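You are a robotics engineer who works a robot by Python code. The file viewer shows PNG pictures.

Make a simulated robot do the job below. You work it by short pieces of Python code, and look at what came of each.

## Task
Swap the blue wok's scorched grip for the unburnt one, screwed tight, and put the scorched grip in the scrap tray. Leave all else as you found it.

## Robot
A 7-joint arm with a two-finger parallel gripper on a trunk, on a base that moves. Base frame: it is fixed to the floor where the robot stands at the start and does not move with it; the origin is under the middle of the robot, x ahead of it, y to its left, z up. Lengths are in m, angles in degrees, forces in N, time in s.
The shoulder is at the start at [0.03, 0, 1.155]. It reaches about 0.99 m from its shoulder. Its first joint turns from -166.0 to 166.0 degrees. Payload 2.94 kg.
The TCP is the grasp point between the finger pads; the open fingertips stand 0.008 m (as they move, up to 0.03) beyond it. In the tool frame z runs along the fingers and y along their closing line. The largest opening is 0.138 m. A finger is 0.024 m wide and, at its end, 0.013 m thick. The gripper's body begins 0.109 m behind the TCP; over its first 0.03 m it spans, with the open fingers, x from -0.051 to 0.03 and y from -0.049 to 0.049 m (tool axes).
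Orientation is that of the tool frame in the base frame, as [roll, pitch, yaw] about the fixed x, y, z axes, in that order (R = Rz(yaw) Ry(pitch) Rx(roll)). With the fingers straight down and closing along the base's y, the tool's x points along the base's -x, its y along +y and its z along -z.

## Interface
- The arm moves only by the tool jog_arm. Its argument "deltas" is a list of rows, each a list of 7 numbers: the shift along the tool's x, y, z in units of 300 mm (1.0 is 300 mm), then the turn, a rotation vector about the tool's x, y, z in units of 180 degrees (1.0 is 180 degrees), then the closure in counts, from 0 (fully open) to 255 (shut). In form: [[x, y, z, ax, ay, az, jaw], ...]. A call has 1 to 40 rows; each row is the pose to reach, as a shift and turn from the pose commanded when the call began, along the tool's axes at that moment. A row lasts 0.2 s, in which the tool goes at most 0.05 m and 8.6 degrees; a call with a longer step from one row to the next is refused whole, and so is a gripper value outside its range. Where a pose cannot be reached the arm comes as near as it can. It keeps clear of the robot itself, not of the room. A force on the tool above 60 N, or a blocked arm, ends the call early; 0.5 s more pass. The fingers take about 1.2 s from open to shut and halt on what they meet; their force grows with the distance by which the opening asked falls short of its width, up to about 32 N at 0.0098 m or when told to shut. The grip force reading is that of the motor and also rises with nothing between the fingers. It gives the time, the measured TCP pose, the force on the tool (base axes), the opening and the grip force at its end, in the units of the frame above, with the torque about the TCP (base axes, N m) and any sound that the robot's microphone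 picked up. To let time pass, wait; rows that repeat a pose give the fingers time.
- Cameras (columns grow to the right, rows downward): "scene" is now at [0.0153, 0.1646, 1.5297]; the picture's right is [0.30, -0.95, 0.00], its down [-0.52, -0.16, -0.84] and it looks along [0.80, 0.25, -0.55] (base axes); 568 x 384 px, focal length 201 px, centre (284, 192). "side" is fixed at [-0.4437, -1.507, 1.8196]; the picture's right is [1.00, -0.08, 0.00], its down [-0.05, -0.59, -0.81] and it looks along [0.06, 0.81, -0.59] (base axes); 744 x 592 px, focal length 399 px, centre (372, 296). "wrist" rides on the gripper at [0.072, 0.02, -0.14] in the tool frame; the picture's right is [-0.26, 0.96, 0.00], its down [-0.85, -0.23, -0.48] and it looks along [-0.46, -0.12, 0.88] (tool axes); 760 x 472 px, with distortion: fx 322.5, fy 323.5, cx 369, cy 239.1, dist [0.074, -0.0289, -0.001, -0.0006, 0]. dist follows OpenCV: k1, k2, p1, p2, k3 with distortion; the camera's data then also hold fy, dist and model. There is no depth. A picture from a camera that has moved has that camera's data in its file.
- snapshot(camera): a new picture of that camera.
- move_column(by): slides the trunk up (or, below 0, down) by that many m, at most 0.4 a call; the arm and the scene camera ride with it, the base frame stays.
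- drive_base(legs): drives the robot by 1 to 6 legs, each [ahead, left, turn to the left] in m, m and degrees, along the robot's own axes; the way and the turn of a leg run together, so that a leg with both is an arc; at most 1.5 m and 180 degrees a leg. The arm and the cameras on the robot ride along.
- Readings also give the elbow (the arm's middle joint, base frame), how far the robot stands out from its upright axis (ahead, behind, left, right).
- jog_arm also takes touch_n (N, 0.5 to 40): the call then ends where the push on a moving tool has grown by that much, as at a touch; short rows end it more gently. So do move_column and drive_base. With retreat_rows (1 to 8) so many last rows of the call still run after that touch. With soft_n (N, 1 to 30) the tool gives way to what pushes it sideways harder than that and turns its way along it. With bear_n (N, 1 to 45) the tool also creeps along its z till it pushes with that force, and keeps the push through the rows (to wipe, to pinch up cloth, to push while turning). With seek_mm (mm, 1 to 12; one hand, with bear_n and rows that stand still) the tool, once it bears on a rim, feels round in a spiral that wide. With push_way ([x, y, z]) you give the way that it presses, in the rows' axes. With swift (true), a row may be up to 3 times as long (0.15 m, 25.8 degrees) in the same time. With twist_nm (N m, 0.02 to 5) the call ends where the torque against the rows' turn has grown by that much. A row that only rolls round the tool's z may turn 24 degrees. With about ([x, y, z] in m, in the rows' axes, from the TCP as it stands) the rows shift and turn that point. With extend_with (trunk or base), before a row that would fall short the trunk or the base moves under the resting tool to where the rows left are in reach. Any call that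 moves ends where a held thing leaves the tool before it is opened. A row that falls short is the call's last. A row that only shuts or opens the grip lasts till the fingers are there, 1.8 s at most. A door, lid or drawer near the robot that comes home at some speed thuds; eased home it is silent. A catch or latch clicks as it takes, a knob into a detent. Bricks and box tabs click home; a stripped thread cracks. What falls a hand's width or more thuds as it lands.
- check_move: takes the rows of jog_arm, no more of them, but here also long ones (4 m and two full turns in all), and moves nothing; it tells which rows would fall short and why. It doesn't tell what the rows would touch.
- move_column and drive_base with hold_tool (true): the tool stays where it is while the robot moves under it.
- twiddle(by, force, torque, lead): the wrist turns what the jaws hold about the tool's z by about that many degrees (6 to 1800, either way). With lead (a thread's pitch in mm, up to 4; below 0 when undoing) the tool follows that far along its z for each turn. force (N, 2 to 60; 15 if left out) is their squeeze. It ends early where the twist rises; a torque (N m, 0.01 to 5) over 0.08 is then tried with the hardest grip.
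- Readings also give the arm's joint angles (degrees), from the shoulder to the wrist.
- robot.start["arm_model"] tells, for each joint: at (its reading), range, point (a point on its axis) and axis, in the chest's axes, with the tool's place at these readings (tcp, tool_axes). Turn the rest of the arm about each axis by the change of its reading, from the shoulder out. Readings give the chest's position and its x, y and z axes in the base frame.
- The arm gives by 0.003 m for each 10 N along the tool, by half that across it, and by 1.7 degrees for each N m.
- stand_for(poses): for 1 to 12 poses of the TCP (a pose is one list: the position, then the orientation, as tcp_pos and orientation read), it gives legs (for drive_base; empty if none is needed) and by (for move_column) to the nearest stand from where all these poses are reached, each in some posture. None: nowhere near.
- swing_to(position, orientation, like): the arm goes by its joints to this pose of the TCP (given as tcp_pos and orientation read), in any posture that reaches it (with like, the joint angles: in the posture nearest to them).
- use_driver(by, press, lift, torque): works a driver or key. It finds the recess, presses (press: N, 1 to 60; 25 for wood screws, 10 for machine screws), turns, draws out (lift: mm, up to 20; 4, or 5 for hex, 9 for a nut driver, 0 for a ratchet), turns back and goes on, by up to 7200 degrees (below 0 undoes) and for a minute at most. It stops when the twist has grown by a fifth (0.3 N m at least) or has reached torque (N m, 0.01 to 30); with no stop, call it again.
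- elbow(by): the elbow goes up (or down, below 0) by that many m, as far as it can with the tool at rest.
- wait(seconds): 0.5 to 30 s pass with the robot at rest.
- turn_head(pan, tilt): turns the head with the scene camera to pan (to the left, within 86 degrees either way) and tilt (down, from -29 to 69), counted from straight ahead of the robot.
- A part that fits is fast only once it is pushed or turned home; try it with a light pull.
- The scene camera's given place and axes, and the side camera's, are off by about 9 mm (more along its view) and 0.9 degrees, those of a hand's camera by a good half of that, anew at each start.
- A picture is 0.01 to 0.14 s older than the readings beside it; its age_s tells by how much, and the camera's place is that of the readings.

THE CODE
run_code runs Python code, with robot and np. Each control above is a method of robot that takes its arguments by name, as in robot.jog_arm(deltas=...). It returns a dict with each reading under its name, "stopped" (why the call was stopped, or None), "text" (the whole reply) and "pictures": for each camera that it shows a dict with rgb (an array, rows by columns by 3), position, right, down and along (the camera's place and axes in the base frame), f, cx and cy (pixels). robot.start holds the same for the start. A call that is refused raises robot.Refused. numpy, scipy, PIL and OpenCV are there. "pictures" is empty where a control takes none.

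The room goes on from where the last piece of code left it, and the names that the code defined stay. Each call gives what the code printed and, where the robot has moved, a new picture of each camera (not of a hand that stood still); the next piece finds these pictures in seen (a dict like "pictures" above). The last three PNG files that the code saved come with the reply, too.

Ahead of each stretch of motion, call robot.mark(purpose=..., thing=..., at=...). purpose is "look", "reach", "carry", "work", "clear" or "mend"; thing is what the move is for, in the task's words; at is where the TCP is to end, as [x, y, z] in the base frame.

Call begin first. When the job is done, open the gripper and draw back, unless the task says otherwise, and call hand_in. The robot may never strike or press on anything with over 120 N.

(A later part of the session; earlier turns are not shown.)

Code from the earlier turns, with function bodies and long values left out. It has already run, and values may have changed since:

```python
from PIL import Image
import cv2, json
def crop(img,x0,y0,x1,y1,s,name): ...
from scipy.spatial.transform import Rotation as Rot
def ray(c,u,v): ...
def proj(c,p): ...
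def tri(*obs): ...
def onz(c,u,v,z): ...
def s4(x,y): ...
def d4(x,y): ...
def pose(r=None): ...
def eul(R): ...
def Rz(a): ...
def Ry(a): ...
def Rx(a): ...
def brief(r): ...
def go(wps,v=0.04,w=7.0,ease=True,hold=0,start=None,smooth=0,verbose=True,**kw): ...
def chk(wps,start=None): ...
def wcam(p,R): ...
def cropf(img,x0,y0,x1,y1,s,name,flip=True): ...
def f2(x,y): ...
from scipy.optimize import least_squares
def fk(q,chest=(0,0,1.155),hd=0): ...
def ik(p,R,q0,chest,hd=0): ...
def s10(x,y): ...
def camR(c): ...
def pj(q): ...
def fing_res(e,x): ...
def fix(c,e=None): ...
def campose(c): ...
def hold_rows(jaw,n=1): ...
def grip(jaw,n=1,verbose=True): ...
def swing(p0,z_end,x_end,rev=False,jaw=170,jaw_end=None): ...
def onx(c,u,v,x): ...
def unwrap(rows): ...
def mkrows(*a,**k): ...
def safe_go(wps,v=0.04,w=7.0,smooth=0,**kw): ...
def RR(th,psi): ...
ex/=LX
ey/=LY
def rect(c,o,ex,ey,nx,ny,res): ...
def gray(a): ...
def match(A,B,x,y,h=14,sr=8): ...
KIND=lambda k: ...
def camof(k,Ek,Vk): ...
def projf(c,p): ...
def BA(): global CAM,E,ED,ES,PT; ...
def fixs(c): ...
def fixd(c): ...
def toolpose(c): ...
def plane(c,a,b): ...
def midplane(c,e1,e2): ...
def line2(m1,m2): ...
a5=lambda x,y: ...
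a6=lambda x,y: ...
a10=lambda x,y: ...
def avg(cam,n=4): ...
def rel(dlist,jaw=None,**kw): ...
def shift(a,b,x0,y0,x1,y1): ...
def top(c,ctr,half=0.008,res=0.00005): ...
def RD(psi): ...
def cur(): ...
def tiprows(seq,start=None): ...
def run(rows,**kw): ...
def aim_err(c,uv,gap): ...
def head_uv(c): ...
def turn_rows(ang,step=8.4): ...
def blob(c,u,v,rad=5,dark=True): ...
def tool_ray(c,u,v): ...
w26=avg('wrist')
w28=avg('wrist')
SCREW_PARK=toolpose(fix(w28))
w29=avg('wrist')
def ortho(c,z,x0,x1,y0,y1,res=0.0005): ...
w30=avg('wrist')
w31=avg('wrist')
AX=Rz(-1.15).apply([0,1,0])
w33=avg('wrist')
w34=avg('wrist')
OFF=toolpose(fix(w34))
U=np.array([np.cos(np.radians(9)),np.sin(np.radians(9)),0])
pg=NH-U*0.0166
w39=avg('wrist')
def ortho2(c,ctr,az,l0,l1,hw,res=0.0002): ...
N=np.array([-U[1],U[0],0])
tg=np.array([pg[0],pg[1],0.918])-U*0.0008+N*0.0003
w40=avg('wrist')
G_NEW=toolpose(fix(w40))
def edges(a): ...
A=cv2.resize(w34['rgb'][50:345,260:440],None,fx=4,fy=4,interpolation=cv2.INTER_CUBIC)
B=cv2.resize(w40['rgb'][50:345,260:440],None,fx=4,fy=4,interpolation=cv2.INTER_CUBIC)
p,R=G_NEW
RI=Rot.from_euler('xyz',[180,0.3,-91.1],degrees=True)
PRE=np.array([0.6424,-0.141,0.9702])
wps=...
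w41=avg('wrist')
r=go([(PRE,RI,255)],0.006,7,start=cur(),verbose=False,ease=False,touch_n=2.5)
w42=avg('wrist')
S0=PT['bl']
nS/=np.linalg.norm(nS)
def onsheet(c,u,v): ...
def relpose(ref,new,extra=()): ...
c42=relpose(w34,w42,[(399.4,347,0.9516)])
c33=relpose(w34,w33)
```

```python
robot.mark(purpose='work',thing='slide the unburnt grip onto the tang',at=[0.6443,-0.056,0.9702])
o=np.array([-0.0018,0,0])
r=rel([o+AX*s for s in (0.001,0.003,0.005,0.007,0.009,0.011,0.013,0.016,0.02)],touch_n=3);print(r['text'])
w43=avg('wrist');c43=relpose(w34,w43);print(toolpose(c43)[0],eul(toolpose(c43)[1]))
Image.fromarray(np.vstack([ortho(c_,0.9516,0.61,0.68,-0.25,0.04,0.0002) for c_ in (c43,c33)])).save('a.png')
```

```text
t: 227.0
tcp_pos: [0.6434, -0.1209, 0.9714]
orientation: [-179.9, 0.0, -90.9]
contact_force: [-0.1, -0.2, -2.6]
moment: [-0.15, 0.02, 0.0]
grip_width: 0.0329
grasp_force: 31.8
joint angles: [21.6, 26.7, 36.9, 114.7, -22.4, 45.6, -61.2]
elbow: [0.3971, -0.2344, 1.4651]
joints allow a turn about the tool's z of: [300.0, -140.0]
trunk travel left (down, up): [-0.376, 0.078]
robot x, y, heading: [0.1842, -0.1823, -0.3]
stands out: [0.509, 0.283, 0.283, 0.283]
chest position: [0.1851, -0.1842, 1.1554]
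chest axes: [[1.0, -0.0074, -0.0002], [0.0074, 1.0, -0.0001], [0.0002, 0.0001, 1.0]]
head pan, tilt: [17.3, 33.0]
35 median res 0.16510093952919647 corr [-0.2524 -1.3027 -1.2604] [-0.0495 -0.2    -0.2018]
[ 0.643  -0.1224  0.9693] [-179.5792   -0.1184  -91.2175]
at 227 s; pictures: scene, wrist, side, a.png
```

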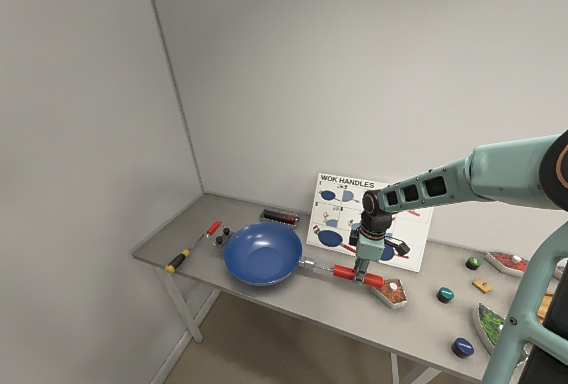

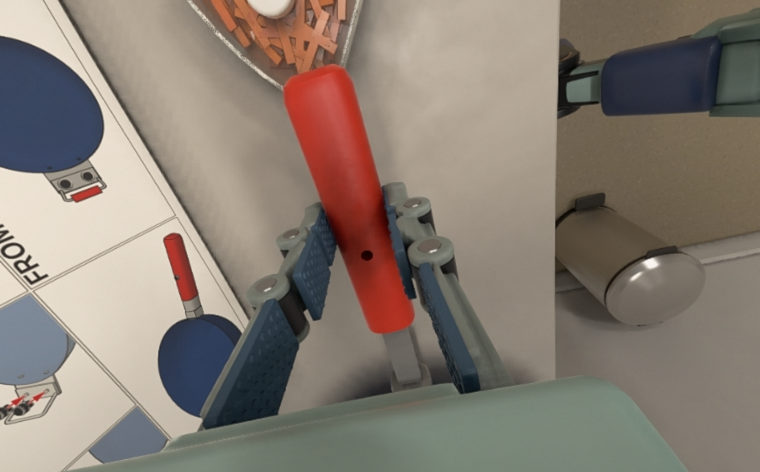

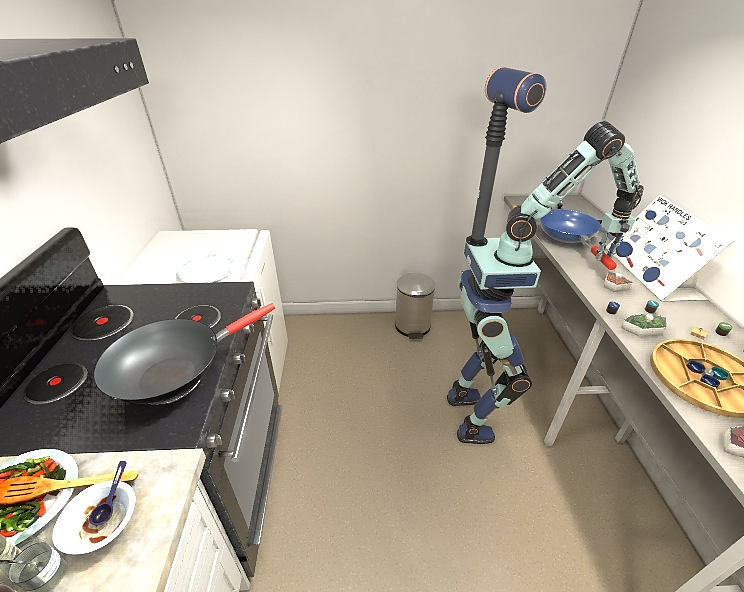

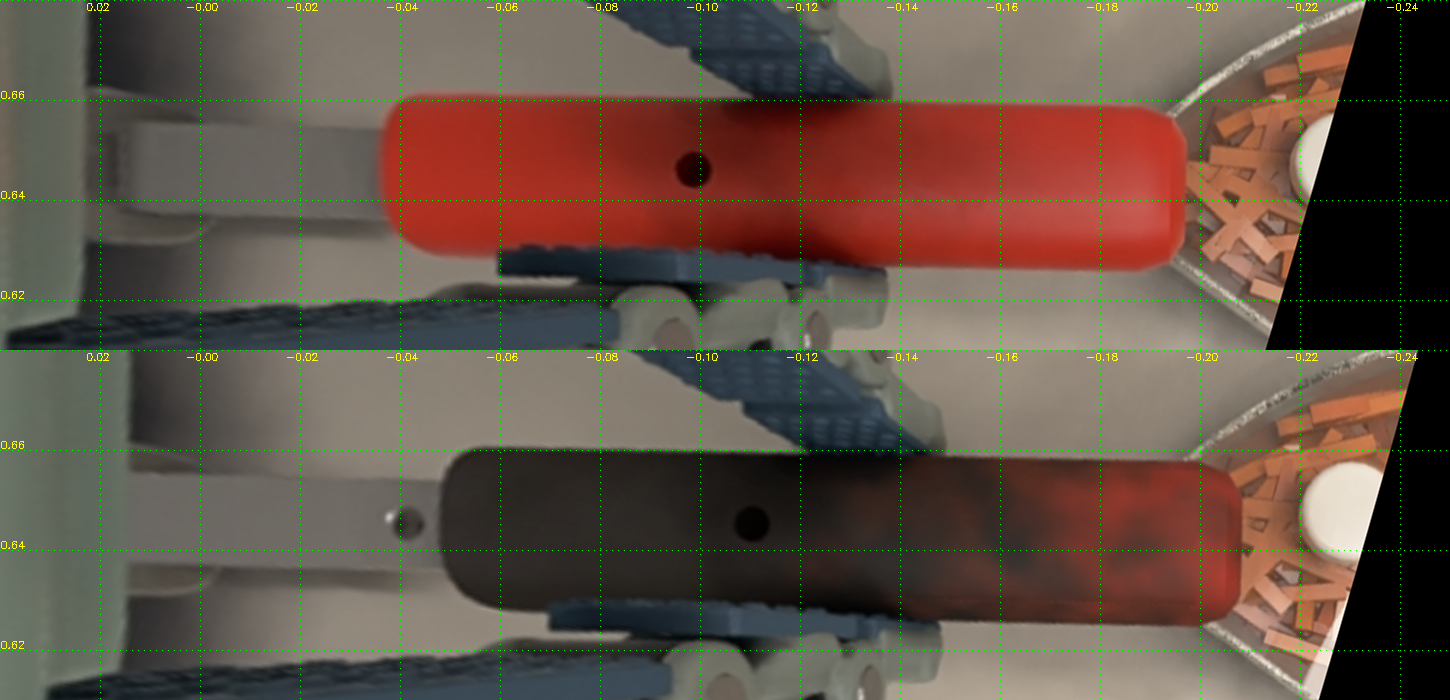

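```python
o=np.array([-0.0003,0,-0.0011])
r=rel([o+AX*s for s in (0.002,0.006,0.011,0.016,0.021,0.026,0.031,0.036,0.041,0.046,0.051,0.056,0.059)],touch_n=5);brief(r)
if not r['stopped']:
    r=rel([AX*s for s in np.arange(0.0015,0.0115,0.0012)],touch_n=3.5);print(r['text'])
w44=avg('wrist');s44=avg('scene');print(toolpose(fix(w44))[0])
A=cv2.resize(w31['rgb'][200:400,300:480],None,fx=4,fy=4,interpolation=cv2.INTER_CUBIC);B=cv2.resize(w44['rgb'][200:400,300:480],None,fx=4,fy=4,interpolation=cv2.INTER_CUBIC)
Image.fromarray(np.hstack([A,B])).save('a.png')
crop(s44['rgb'],285,240,385,300,12,'b.png')
```

```text
{'t': 230.1, 'stopped': None, 'tcp_pos': [0.6439, -0.062, 0.9699], 'orientation': [-179.9, 0.2, -90.8], 'contact_force': [-0.3, 0.5, -1.8], 'moment': [0.0, 0.01, 0.02], 'grip_width': 0.0329, 'grasp_force': 31.6, 'joint angles': [13.7, 28.5, 36.9, 112.0, -23.0, 46.7, -53.7], 'robot x, y, heading': [0.1842, -0.1823, -0.3], 'chest position': [0.1851, -0.1842, 1.1554]}
t: 232.5
tcp_pos: [0.6448, -0.0551, 0.9706]
orientation: [180.0, -0.1, -91.1]
contact_force: [-0.4, -0.4, -1.1]
moment: [0.03, 0.0, 0.03]
grip_width: 0.0329
grasp_force: 32.2
joint angles: [12.4, 28.9, 36.6, 111.5, -23.3, 47.0, -52.5]
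elbow: [0.4127, -0.2089, 1.4563]
joints allow a turn about the tool's z of: [290.0, -150.0]
trunk travel left (down, up): [-0.376, 0.078]
robot x, y, heading: [0.1842, -0.1823, -0.3]
stands out: [0.511, 0.283, 0.283, 0.283]
chest position: [0.185, -0.1843, 1.1554]
chest axes: [[1.0, -0.0073, 0.0], [0.0073, 1.0, 0.0001], [0.0, -0.0001, 1.0]]
head pan, tilt: [17.3, 33.0]
stopped in row 9: the force on the tool changed by as much as was asked; the commanded pose now lies on the row's line, as far along as the tool got
[ 0.6449 -0.0547  0.9706]
at 232 s; pictures: scene, wrist, side, a.png, b.png
```

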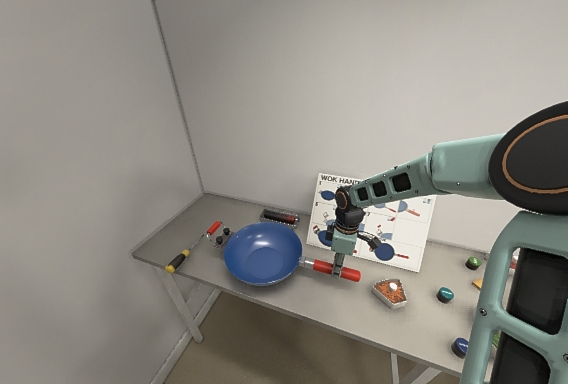

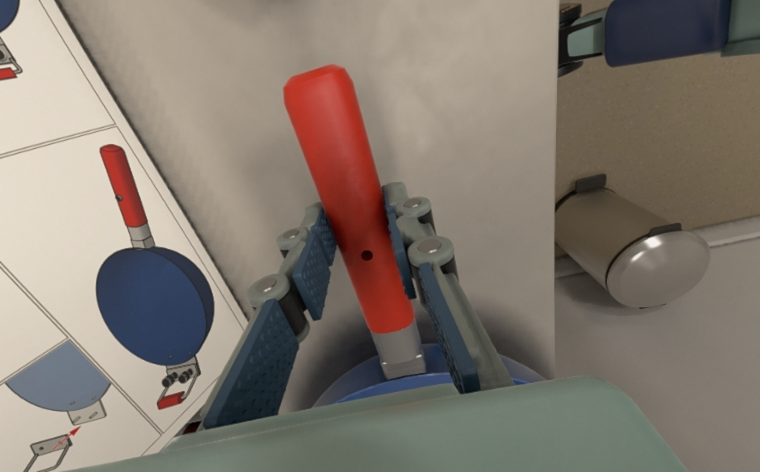

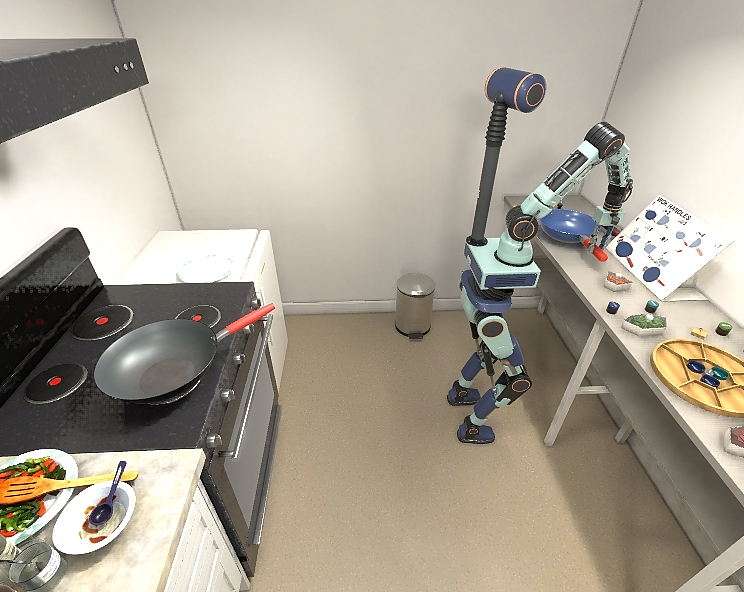

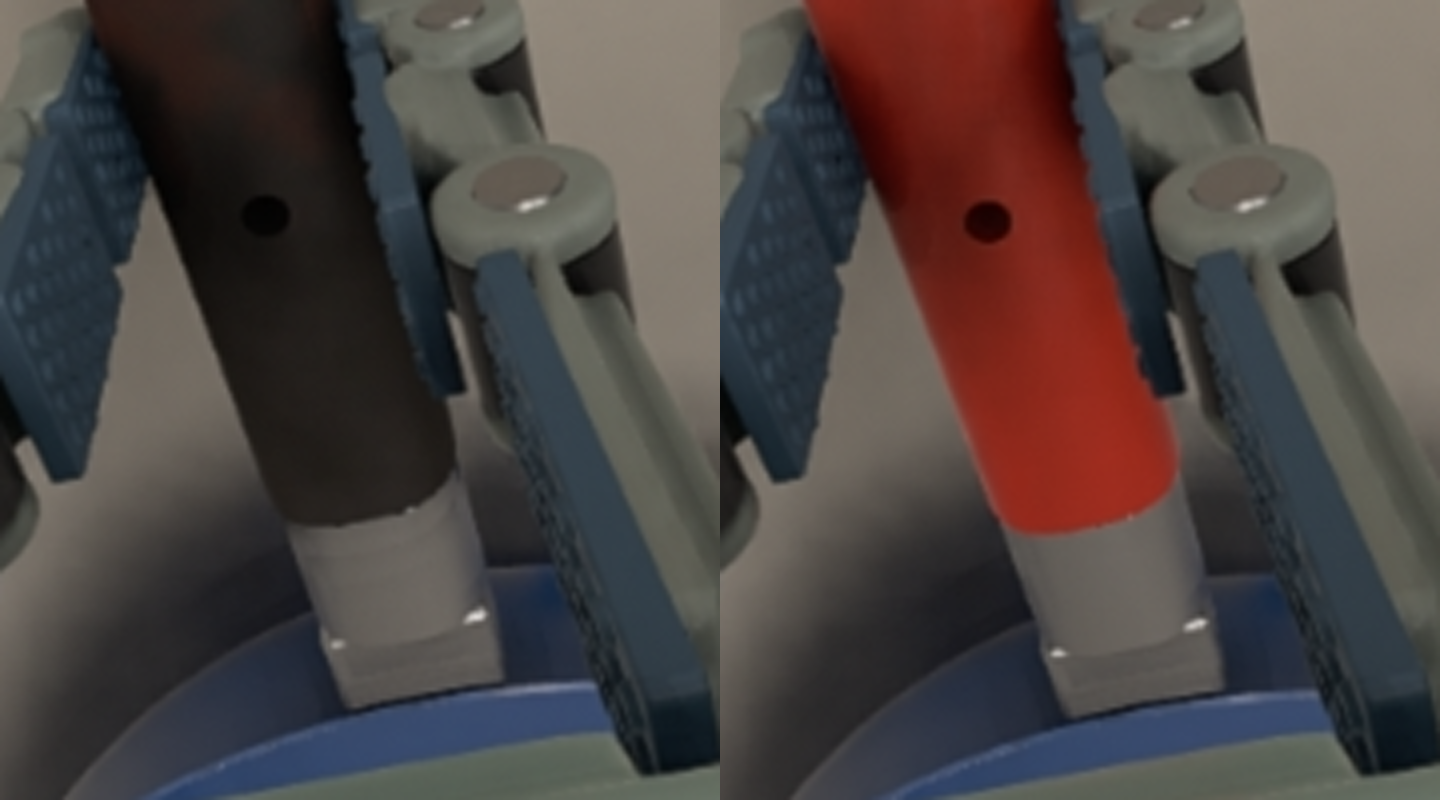

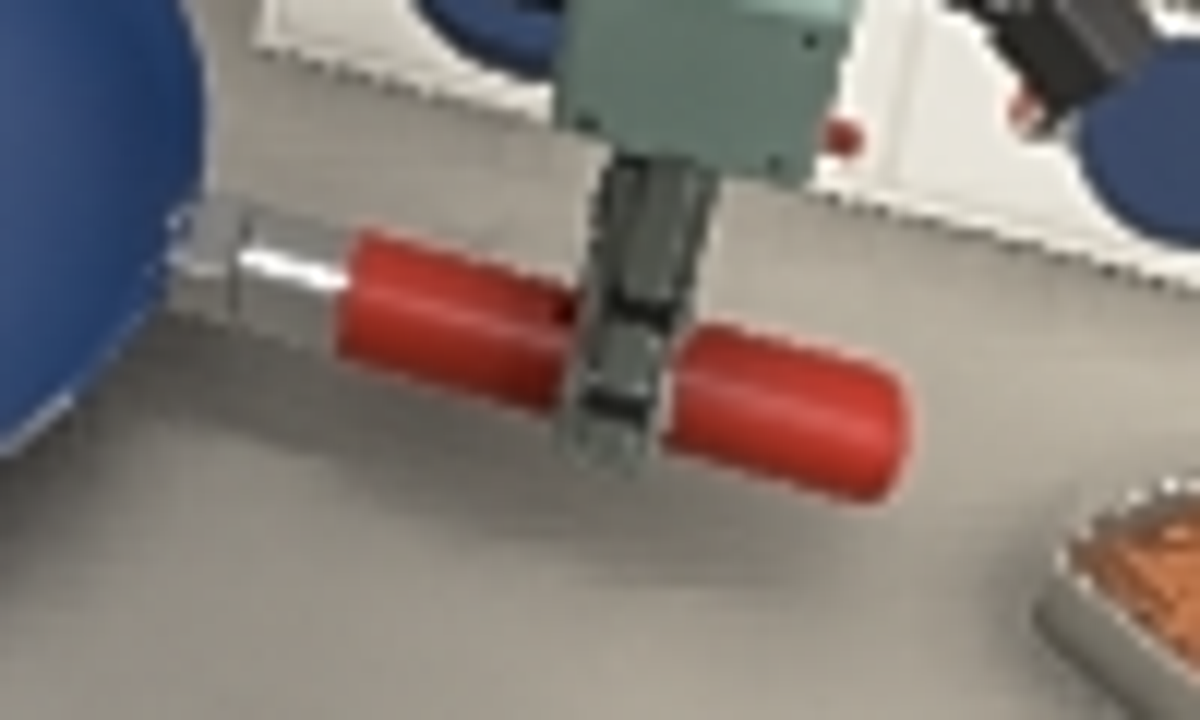

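```python
def edge_v(c,u,v0,v1):
    a=c['rgb'][v0:v1,u-2:u+3].astype(float).mean(1);b=a[:,2]  # blue channel: dark on either grip, light on steel
    lo=b[:3].mean();hi=b[-3:].mean();return v1-((b-lo)/(hi-lo)).sum()
for c_ in (w31,w44): print([round(edge_v(c_,u,323,339),2) for u in (384,388,392,396)],blob(c_,366.5,254.5,8))
print('bracket',shift(w31,w44,378,352,430,384),'rim',shift(w31,w44,335,372,380,398))
c44=fix(w44);HOLE=onz(c44,*blob(w44,366.5,254.5,8),0.9645);print(HOLE)
```

```text
[np.float64(331.66), np.float64(330.91), np.float64(330.17), np.float64(329.18)] (np.float64(366.1440400282024), np.float64(254.0191581897619))
[np.float64(333.29), np.float64(332.7), np.float64(331.86), np.float64(330.99)] (np.float64(366.8128082978079), np.float64(255.5534301903643))
bracket [0.03 2.28] rim [3.77 0.43]
[ 0.6459 -0.0378  0.9645]
at 232 s; pictures: none, as the robot has not moved
```

```python
r=rel([AX*0.0004,AX*0.0008,AX*0.0008,AX*0.0008]);brief(r)
robot.mark(purpose='clear',thing='the unburnt grip',at=[0.645,-0.055,1.02])
r=grip(168)
w45=avg('wrist');c45=fix(w45);HOLE=onz(c45,*blob(w45,366.5,254.5,8),0.9645);print(HOLE,blob(w45,366.5,254.5,8),[round(edge_v(w45,u,323,339),2) for u in (384,388,392,396)],shift(w31,w45,378,352,430,384))
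# parked screw: head top and hole
obs=[(fix(w29),300+517/8,150+530/8),(fix(w39),224.7,161.5),(fix(w40),190.5,179.5)]
print(tri(*obs),SCREW_PARK[0])
crop(w39['rgb'],185,110,285,205,8,'a.png');crop(w40['rgb'],150,125,250,220,8,'b.png')
```

```text
{'t': 233.5, 'stopped': None, 'tcp_pos': [0.6453, -0.0551, 0.9707], 'orientation': [-179.8, 0.3, -91.0], 'contact_force': [0.2, -2.6, -2.0], 'moment': [-0.14, 0.03, -0.02], 'grip_width': 0.0329, 'grasp_force': 31.9, 'joint angles': [12.6, 28.8, 36.7, 111.6, -23.2, 46.6, -52.6], 'robot x, y, heading': [0.1842, -0.1823, -0.3], 'chest position': [0.1854, -0.1866, 1.1561]}
{'t': 234.2, 'stopped': None, 'tcp_pos': [0.645, -0.0543, 0.9709], 'orientation': [-179.7, 0.1, -91.1], 'contact_force': [0.8, -0.8, -0.4], 'moment': [0.03, -0.01, -0.01], 'grip_width': 0.0466, 'grasp_force': 0.0, 'joint angles': [12.3, 28.8, 36.6, 111.6, -23.3, 46.7, -52.3], 'robot x, y, heading': [0.1842, -0.1823, -0.3], 'chest position': [0.1853, -0.1864, 1.1561]}
[ 0.6455 -0.0389  0.9645] (np.float64(365.5808054027563), np.float64(252.84518301076972)) [np.float64(330.71), np.float64(330.43), np.float64(329.58), np.float64(328.54)] [-0.22  0.21]
(array([ 0.7776, -0.5371,  0.9054]), [0.0008, 0.0011, 0.0007]) [ 0.7804 -0.5393  0.9295]
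at 234 s; pictures: scene, wrist, side, a.png, b.png
```

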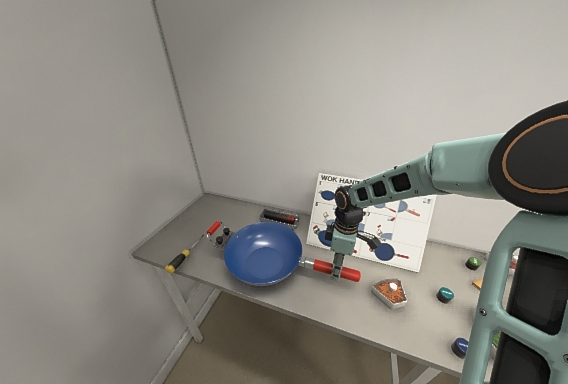

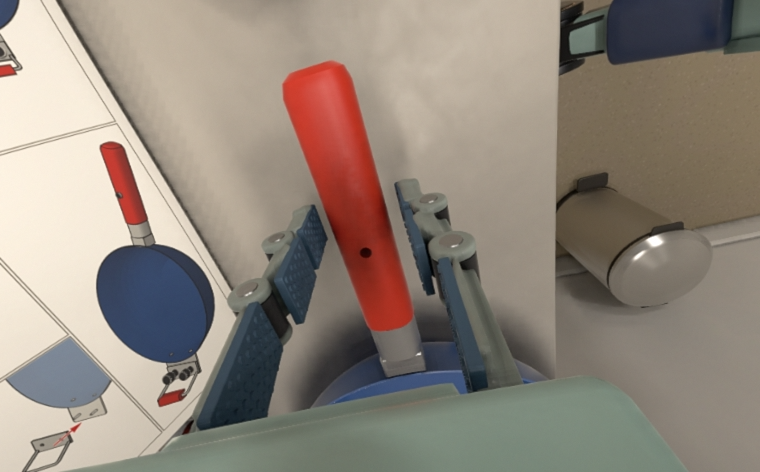

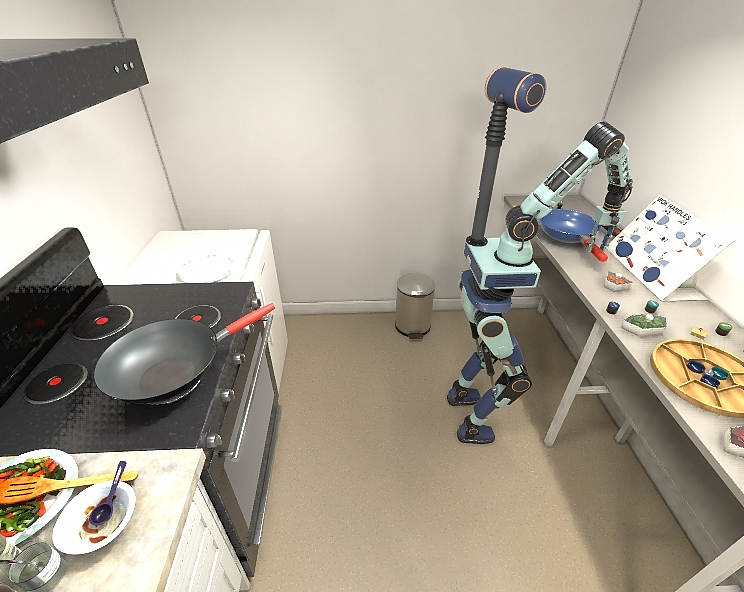

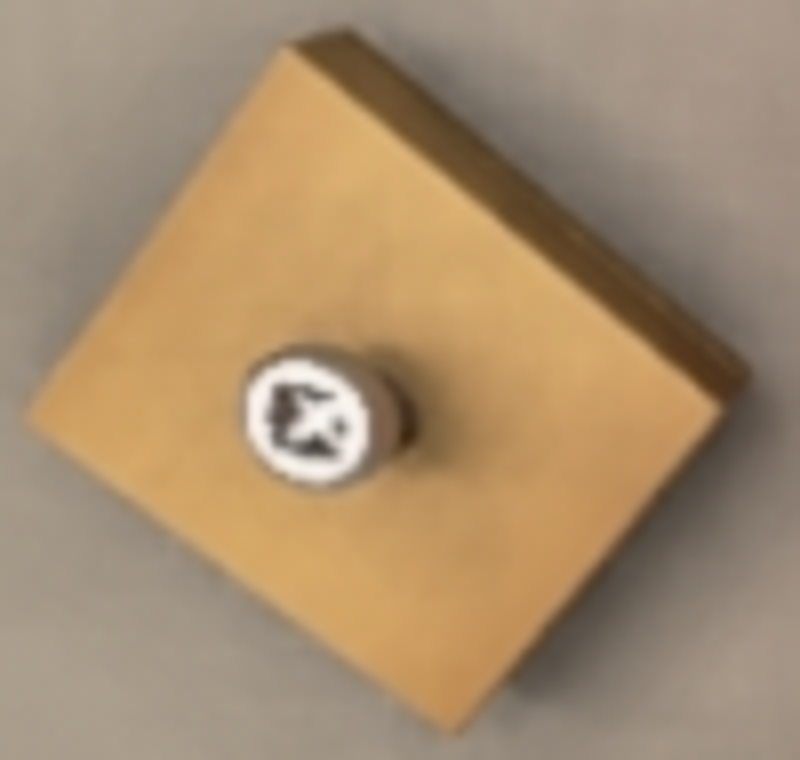

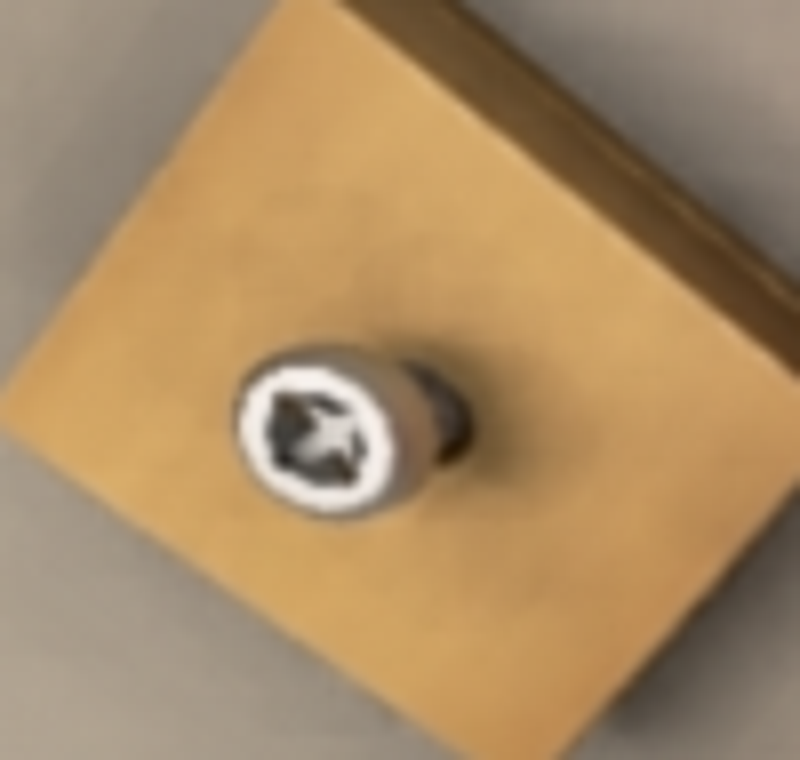

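```python
p,R=cur()
r=go([((0.6447,-0.0545,1.0097),RR(0,88.4),185)],0.02,7,start=(p,R),verbose=False);brief(r)
w46=avg('wrist')
Image.fromarray(np.vstack([ortho(fix(c_),0.9645,0.615,0.675,-0.14,0.08,0.00016) for c_ in (w46,w30)])).save('a.png')
for c_ in (w46,w30):
    c=fix(c_);h=onz(c,*blob(c_,368,223.5,6),0.9645);print(h)
print(shift(w30,w46,378,308,425,342),blob(w30,368,223.5,6),blob(w46,368,223.5,6))
```

```text
{'t': 235.8, 'stopped': None, 'tcp_pos': [0.6444, -0.0539, 1.0102], 'orientation': [179.8, 0.0, -91.5], 'contact_force': [0.3, -0.6, 0.6], 'moment': [0.01, -0.02, -0.03], 'grip_width': 0.0375, 'grasp_force': 0.1, 'joint angles': [14.2, 25.3, 38.7, 109.1, -19.6, 52.5, -54.9], 'robot x, y, heading': [0.1842, -0.1823, -0.3], 'chest position': [0.1853, -0.1863, 1.1561]}
[ 0.6448 -0.0384  0.9645]
[ 0.6449 -0.0383  0.9645]
[-1.14 -1.04] (np.float64(368.10308429901687), np.float64(223.56231540942386)) (np.float64(366.7230342498732), np.float64(222.91638492744713))
at 236 s; pictures: scene, wrist, side, a.png
```

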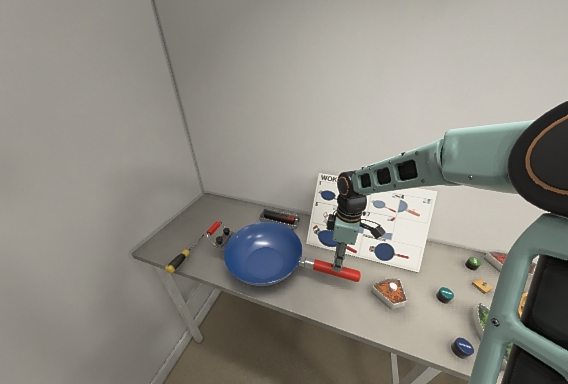

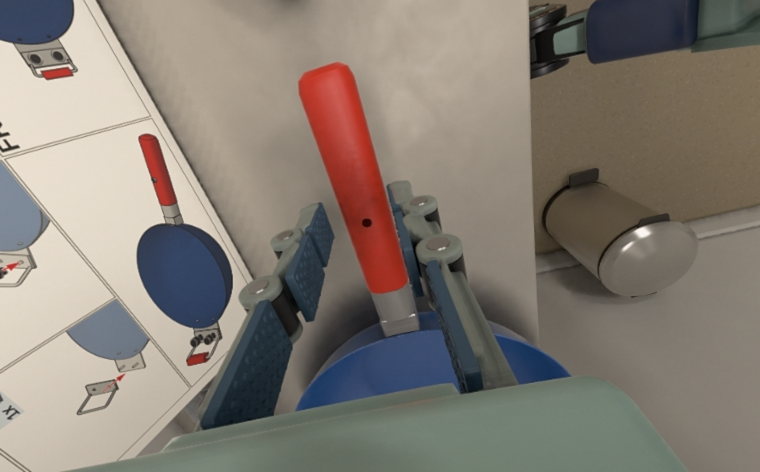

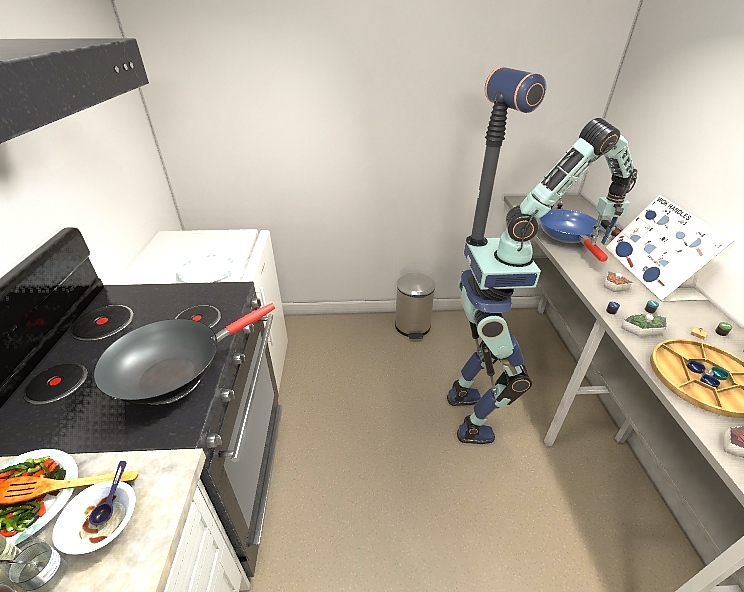

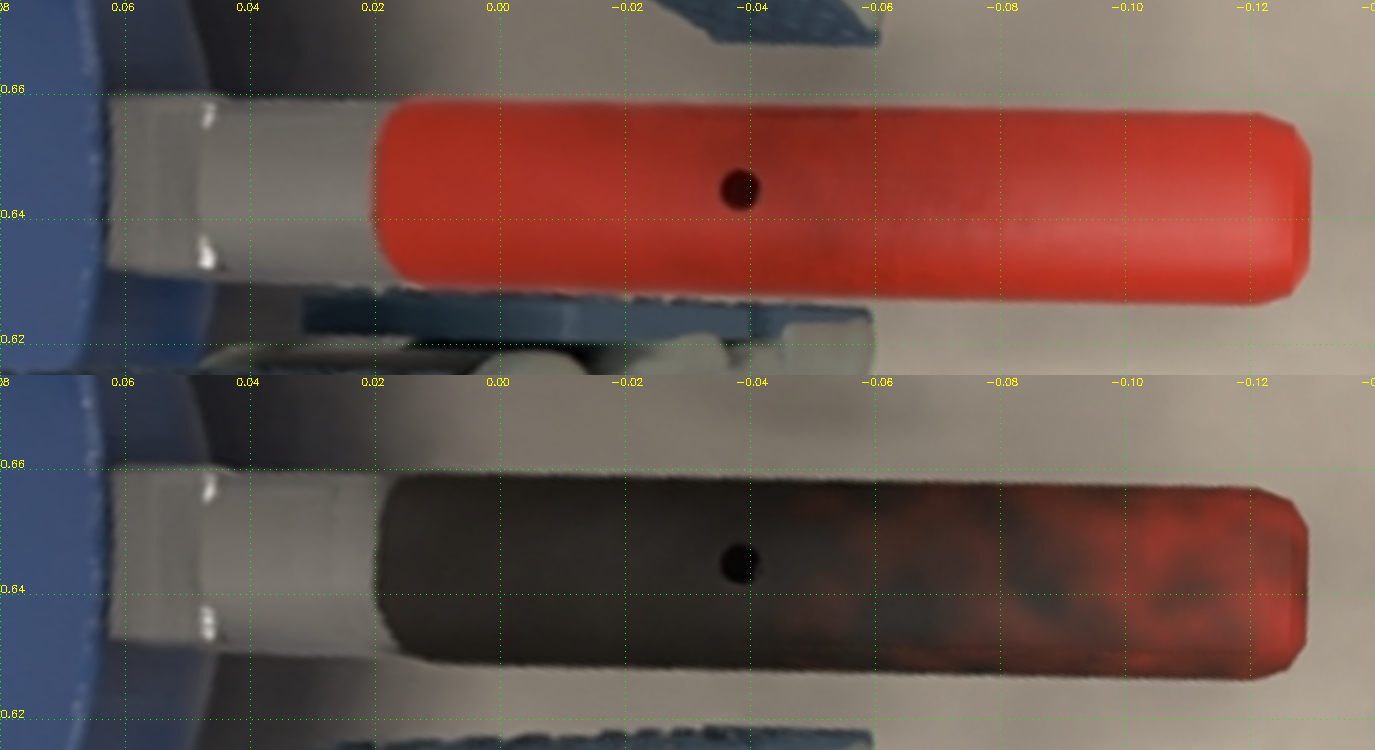

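```python
HOLE=np.array([0.6448,-0.0384,0.9645])
robot.mark(purpose='reach',thing='the screw in the holder block',at=[0.7802,-0.5388,0.93])
RS=RR(0,68)
wps=[((0.66,-0.13,1.035),RR(0,86),195),((0.755,-0.45,1.02),RR(0,72),208),((0.7802,-0.5388,0.995),RS,210),((0.7802,-0.5388,0.947),RS,210)]
r=safe_go(wps,0.04,7,smooth=0.8,start=cur())
w47=avg('wrist');crop(w47['rgb'],300,140,430,260,8,'a.png');print(toolpose(fix(w47))[0])
```

```text
16 every row is in reach
t: 239.5
tcp_pos: [0.7792, -0.5382, 0.9434]
orientation: [-180.0, 0.3, -111.9]
contact_force: [-0.2, 0.0, 0.4]
moment: [0.01, -0.01, 0.01]
grip_width: 0.0252
grasp_force: 0.1
joint angles: [41.4, 61.1, 23.0, 51.6, -21.0, 70.7, -91.0]
elbow: [0.471, -0.3936, 1.3026]
joints allow a turn about the tool's z of: [290.0, -90.0]
trunk travel left (down, up): [-0.376, 0.078]
robot x, y, heading: [0.1842, -0.1823, -0.3]
stands out: [0.652, 0.283, 0.283, 0.433]
chest position: [0.1853, -0.1863, 1.1562]
chest axes: [[1.0, -0.0074, 0.0], [0.0074, 1.0, -0.0001], [0.0, 0.0001, 1.0]]
head pan, tilt: [17.3, 33.0]
[ 0.7796 -0.5386  0.9443]
at 239 s; pictures: scene, wrist, side, a.png
```

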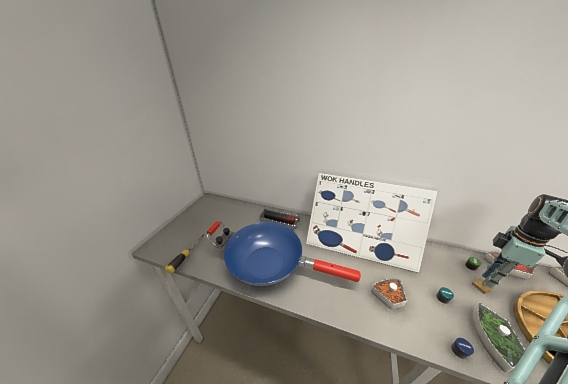

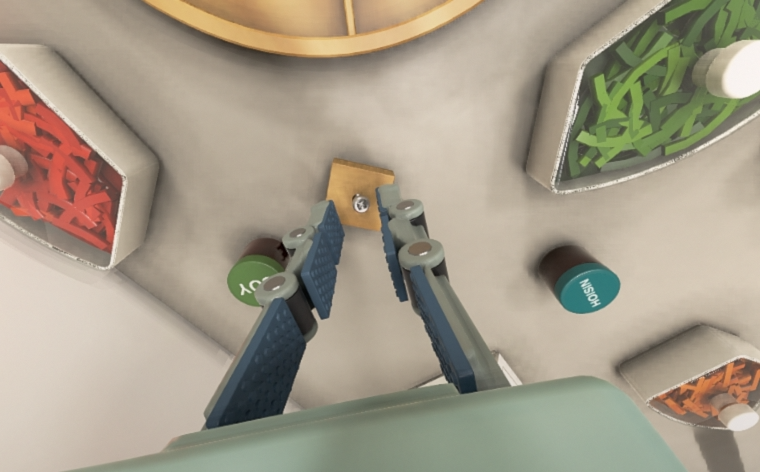

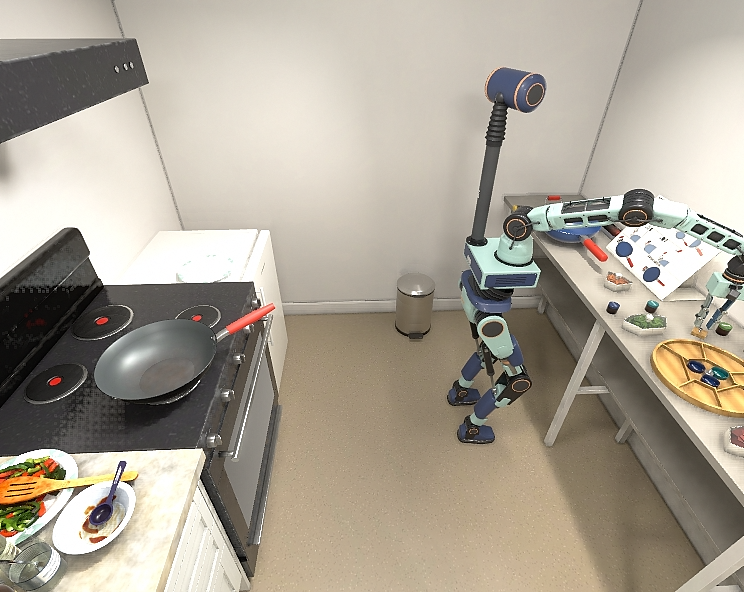

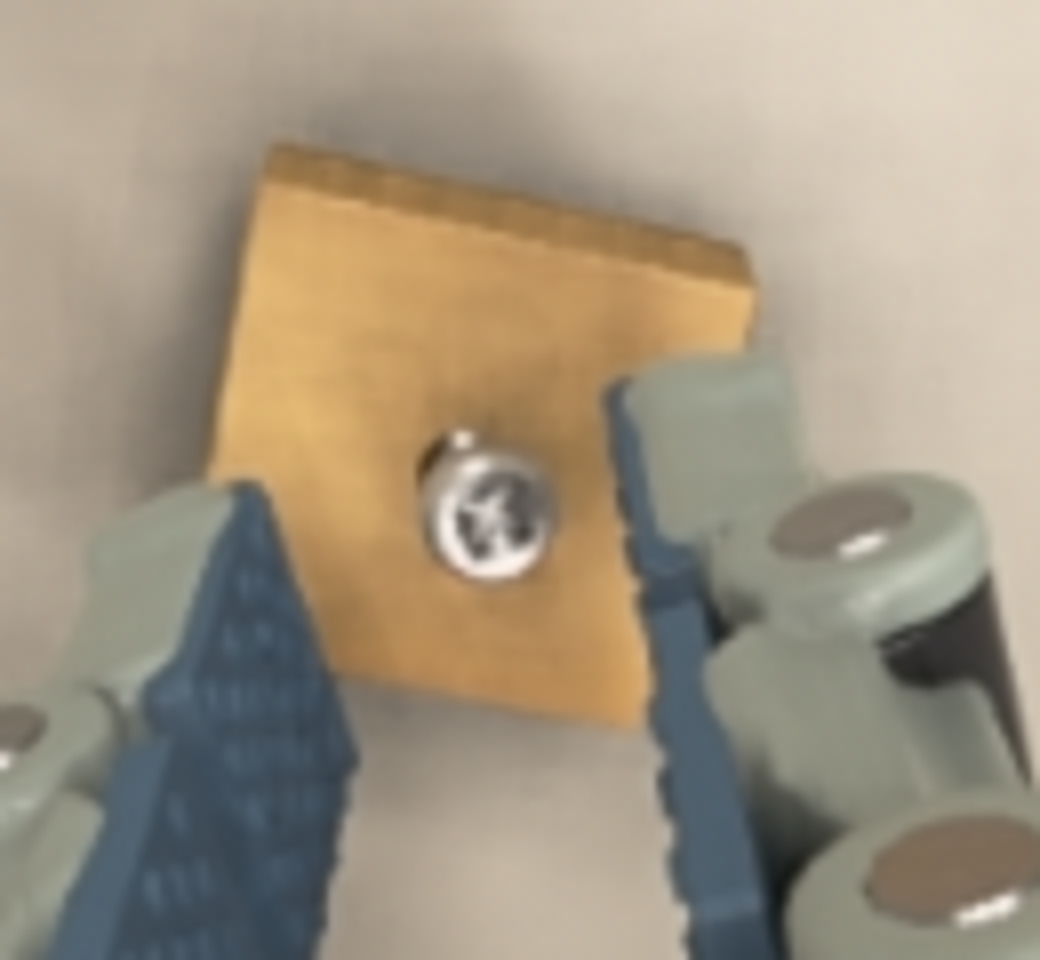

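```python
c=fix(w47);p,R=toolpose(c)
hd=onz(c,361.6,204.9,0.9054);ho=onz(c,357.7,199.3,0.8935);a=R.inv().apply(hd-p);b=R.inv().apply(ho-p);print(hd,ho,a,b)
d=R.apply([a[0]+0.0003,b[1]+0.0006,0]);dz=0.7*p[2]+0.3*pose()[0][2]-0.9299;print(d,dz)
r=rel([(d[0],d[1],-dz*f) for f in (0.25,0.55,0.85,1.0)],jaw=220,touch_n=2.5);brief(r)
w48=avg('wrist');print(toolpose(fix(w48))[0])
r=run([[0,0,0,0,0,0,j] for j in (228.,234.,240.,246.,255.)]);brief(r)
w49=avg('wrist')
Image.fromarray(np.hstack([cv2.resize(c_['rgb'][175:240,330:390],None,fx=8,fy=8,interpolation=cv2.INTER_CUBIC) for c_ in (w48,w49,w28)])).save('a.png')
```

```text
[ 0.7793 -0.5379  0.9054] [ 0.7821 -0.5387  0.8935] [-0.0004  0.0006  0.0389] [-0.0007 -0.0023  0.0508]
[ 0.0016 -0.0005  0.    ] 0.01414286935745146
{'t': 240.8, 'stopped': None, 'tcp_pos': [0.7824, -0.5389, 0.9307], 'orientation': [-180.0, 0.3, -111.9], 'contact_force': [-0.6, 0.1, 0.2], 'moment': [0.0, -0.03, 0.01], 'grip_width': 0.0194, 'grasp_force': 0.0, 'joint angles': [41.2, 62.5, 22.7, 51.1, -21.2, 69.7, -91.0], 'robot x, y, heading': [0.1842, -0.1823, -0.3], 'chest position': [0.1853, -0.1863, 1.1562]}
[ 0.7807 -0.5387  0.9301]
{'t': 242.1, 'stopped': None, 'tcp_pos': [0.7824, -0.5389, 0.9306], 'orientation': [-180.0, 0.3, -111.9], 'contact_force': [0.2, 0.5, 0.3], 'moment': [0.0, -0.05, 0.0], 'grip_width': 0.011, 'grasp_force': 31.3, 'joint angles': [41.2, 62.5, 22.7, 51.2, -21.2, 69.7, -91.0], 'robot x, y, heading': [0.1842, -0.1823, -0.3], 'chest position': [0.1853, -0.1863, 1.1562]}
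at 242 s; pictures: scene, wrist, side, a.png
```

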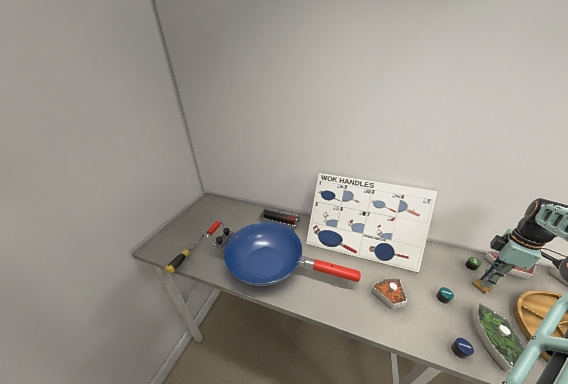

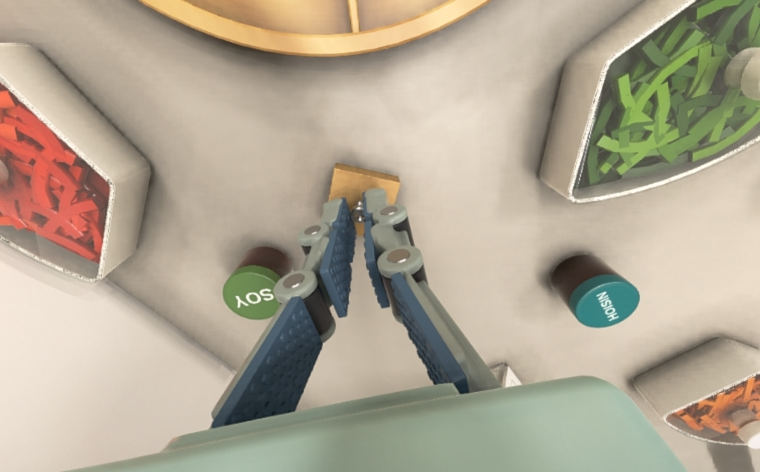

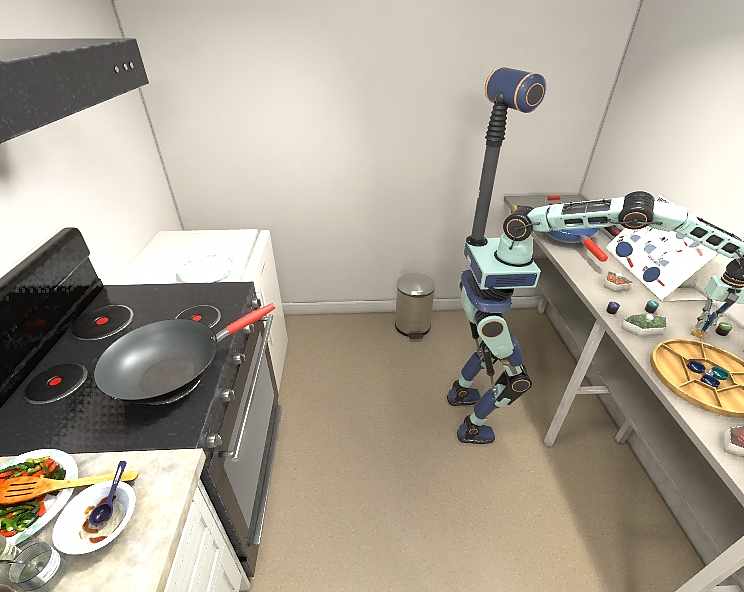

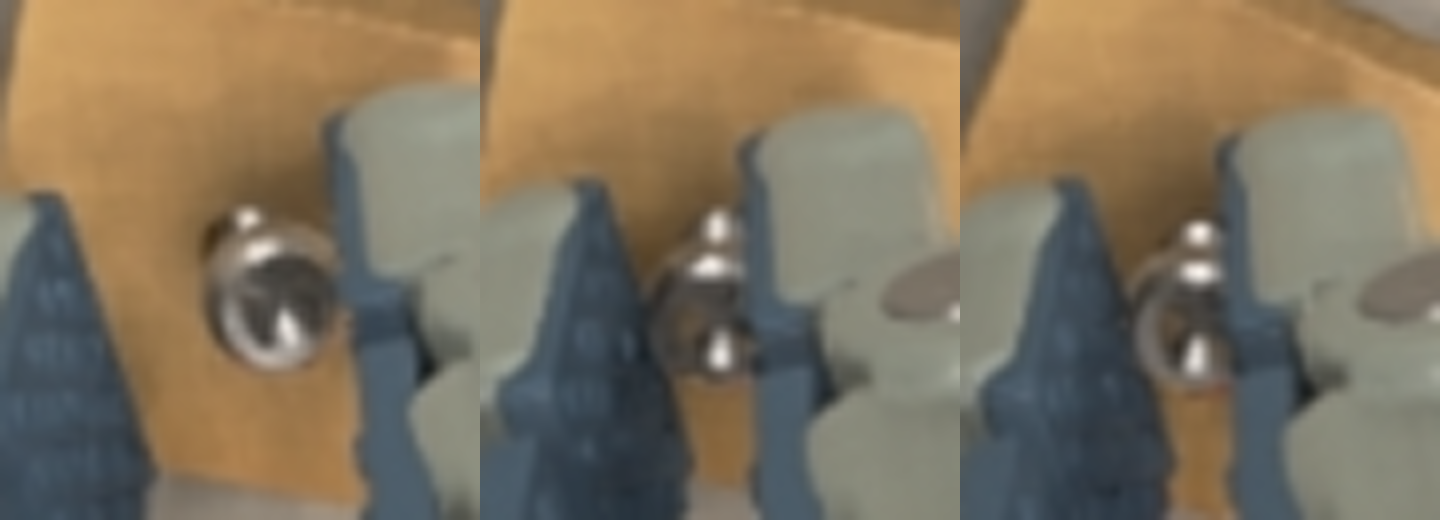

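```python
STIP=np.array([0.0,-0.0005,0.0447]);RS2=RR(0,80)
tgt=HOLE+[0,0,0.02]-RS2.apply(STIP)
robot.mark(purpose='carry',thing="the screw, into the new grip's hole",at=list(tgt-[0,0,0.03]))
p,R=cur()
r=rel([(0,0,z) for z in (0.003,0.008,0.015,0.024)]);brief(r)
w50=avg('wrist');p,R=cur()
wps=[(p+[0,0.005,0.04],R,255),((0.74,-0.40,1.04),RR(0,72),255),((0.655,-0.10,1.06),RS2,255),(tgt+[0,0,0.025],RS2,255),(tgt,RS2,255)]
r=safe_go(wps,0.04,7,smooth=0.6,start=(p,R))
w51=avg('wrist');print(toolpose(fix(w51))[0],tgt)
Image.fromarray(np.hstack([cv2.resize(c_['rgb'][170:235,335:385],None,fx=9,fy=9,interpolation=cv2.INTER_CUBIC) for c_ in (w50,w51,w26)])).save('a.png')
```

```text
{'t': 243.3, 'stopped': None, 'tcp_pos': [0.7811, -0.5395, 0.9554], 'orientation': [-180.0, 0.3, -111.9], 'contact_force': [0.4, 0.1, -0.2], 'moment': [-0.03, -0.02, -0.01], 'grip_width': 0.011, 'grasp_force': 30.8, 'joint angles': [41.1, 60.8, 23.0, 50.2, -20.7, 72.2, -91.4], 'robot x, y, heading': [0.1842, -0.1823, -0.3], 'chest position': [0.1853, -0.1863, 1.1562]}
17 every row is in reach
t: 247.2
tcp_pos: [0.6451, -0.0368, 1.0285]
orientation: [-179.9, -0.1, -100.4]
contact_force: [0.7, 0.0, -0.7]
moment: [0.01, -0.02, 0.0]
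grip_width: 0.011
grasp_force: 31.3
joint angles: [11.9, 24.0, 38.6, 107.0, -18.0, 55.2, -45.2]
elbow: [0.3868, -0.1988, 1.4744]
joints allow a turn about the tool's z of: [240.0, -160.0]
trunk travel left (down, up): [-0.376, 0.078]
robot x, y, heading: [0.1842, -0.1823, -0.3]
stands out: [0.511, 0.283, 0.283, 0.283]
chest position: [0.1852, -0.1863, 1.1562]
chest axes: [[1.0, -0.0074, 0.0001], [0.0074, 1.0, 0.0], [-0.0001, 0.0, 1.0]]
head pan, tilt: [17.3, 33.0]
[ 0.646  -0.0372  1.0279] [ 0.6443 -0.0383  1.0292]
at 247 s; pictures: scene, wrist, side, a.png
```

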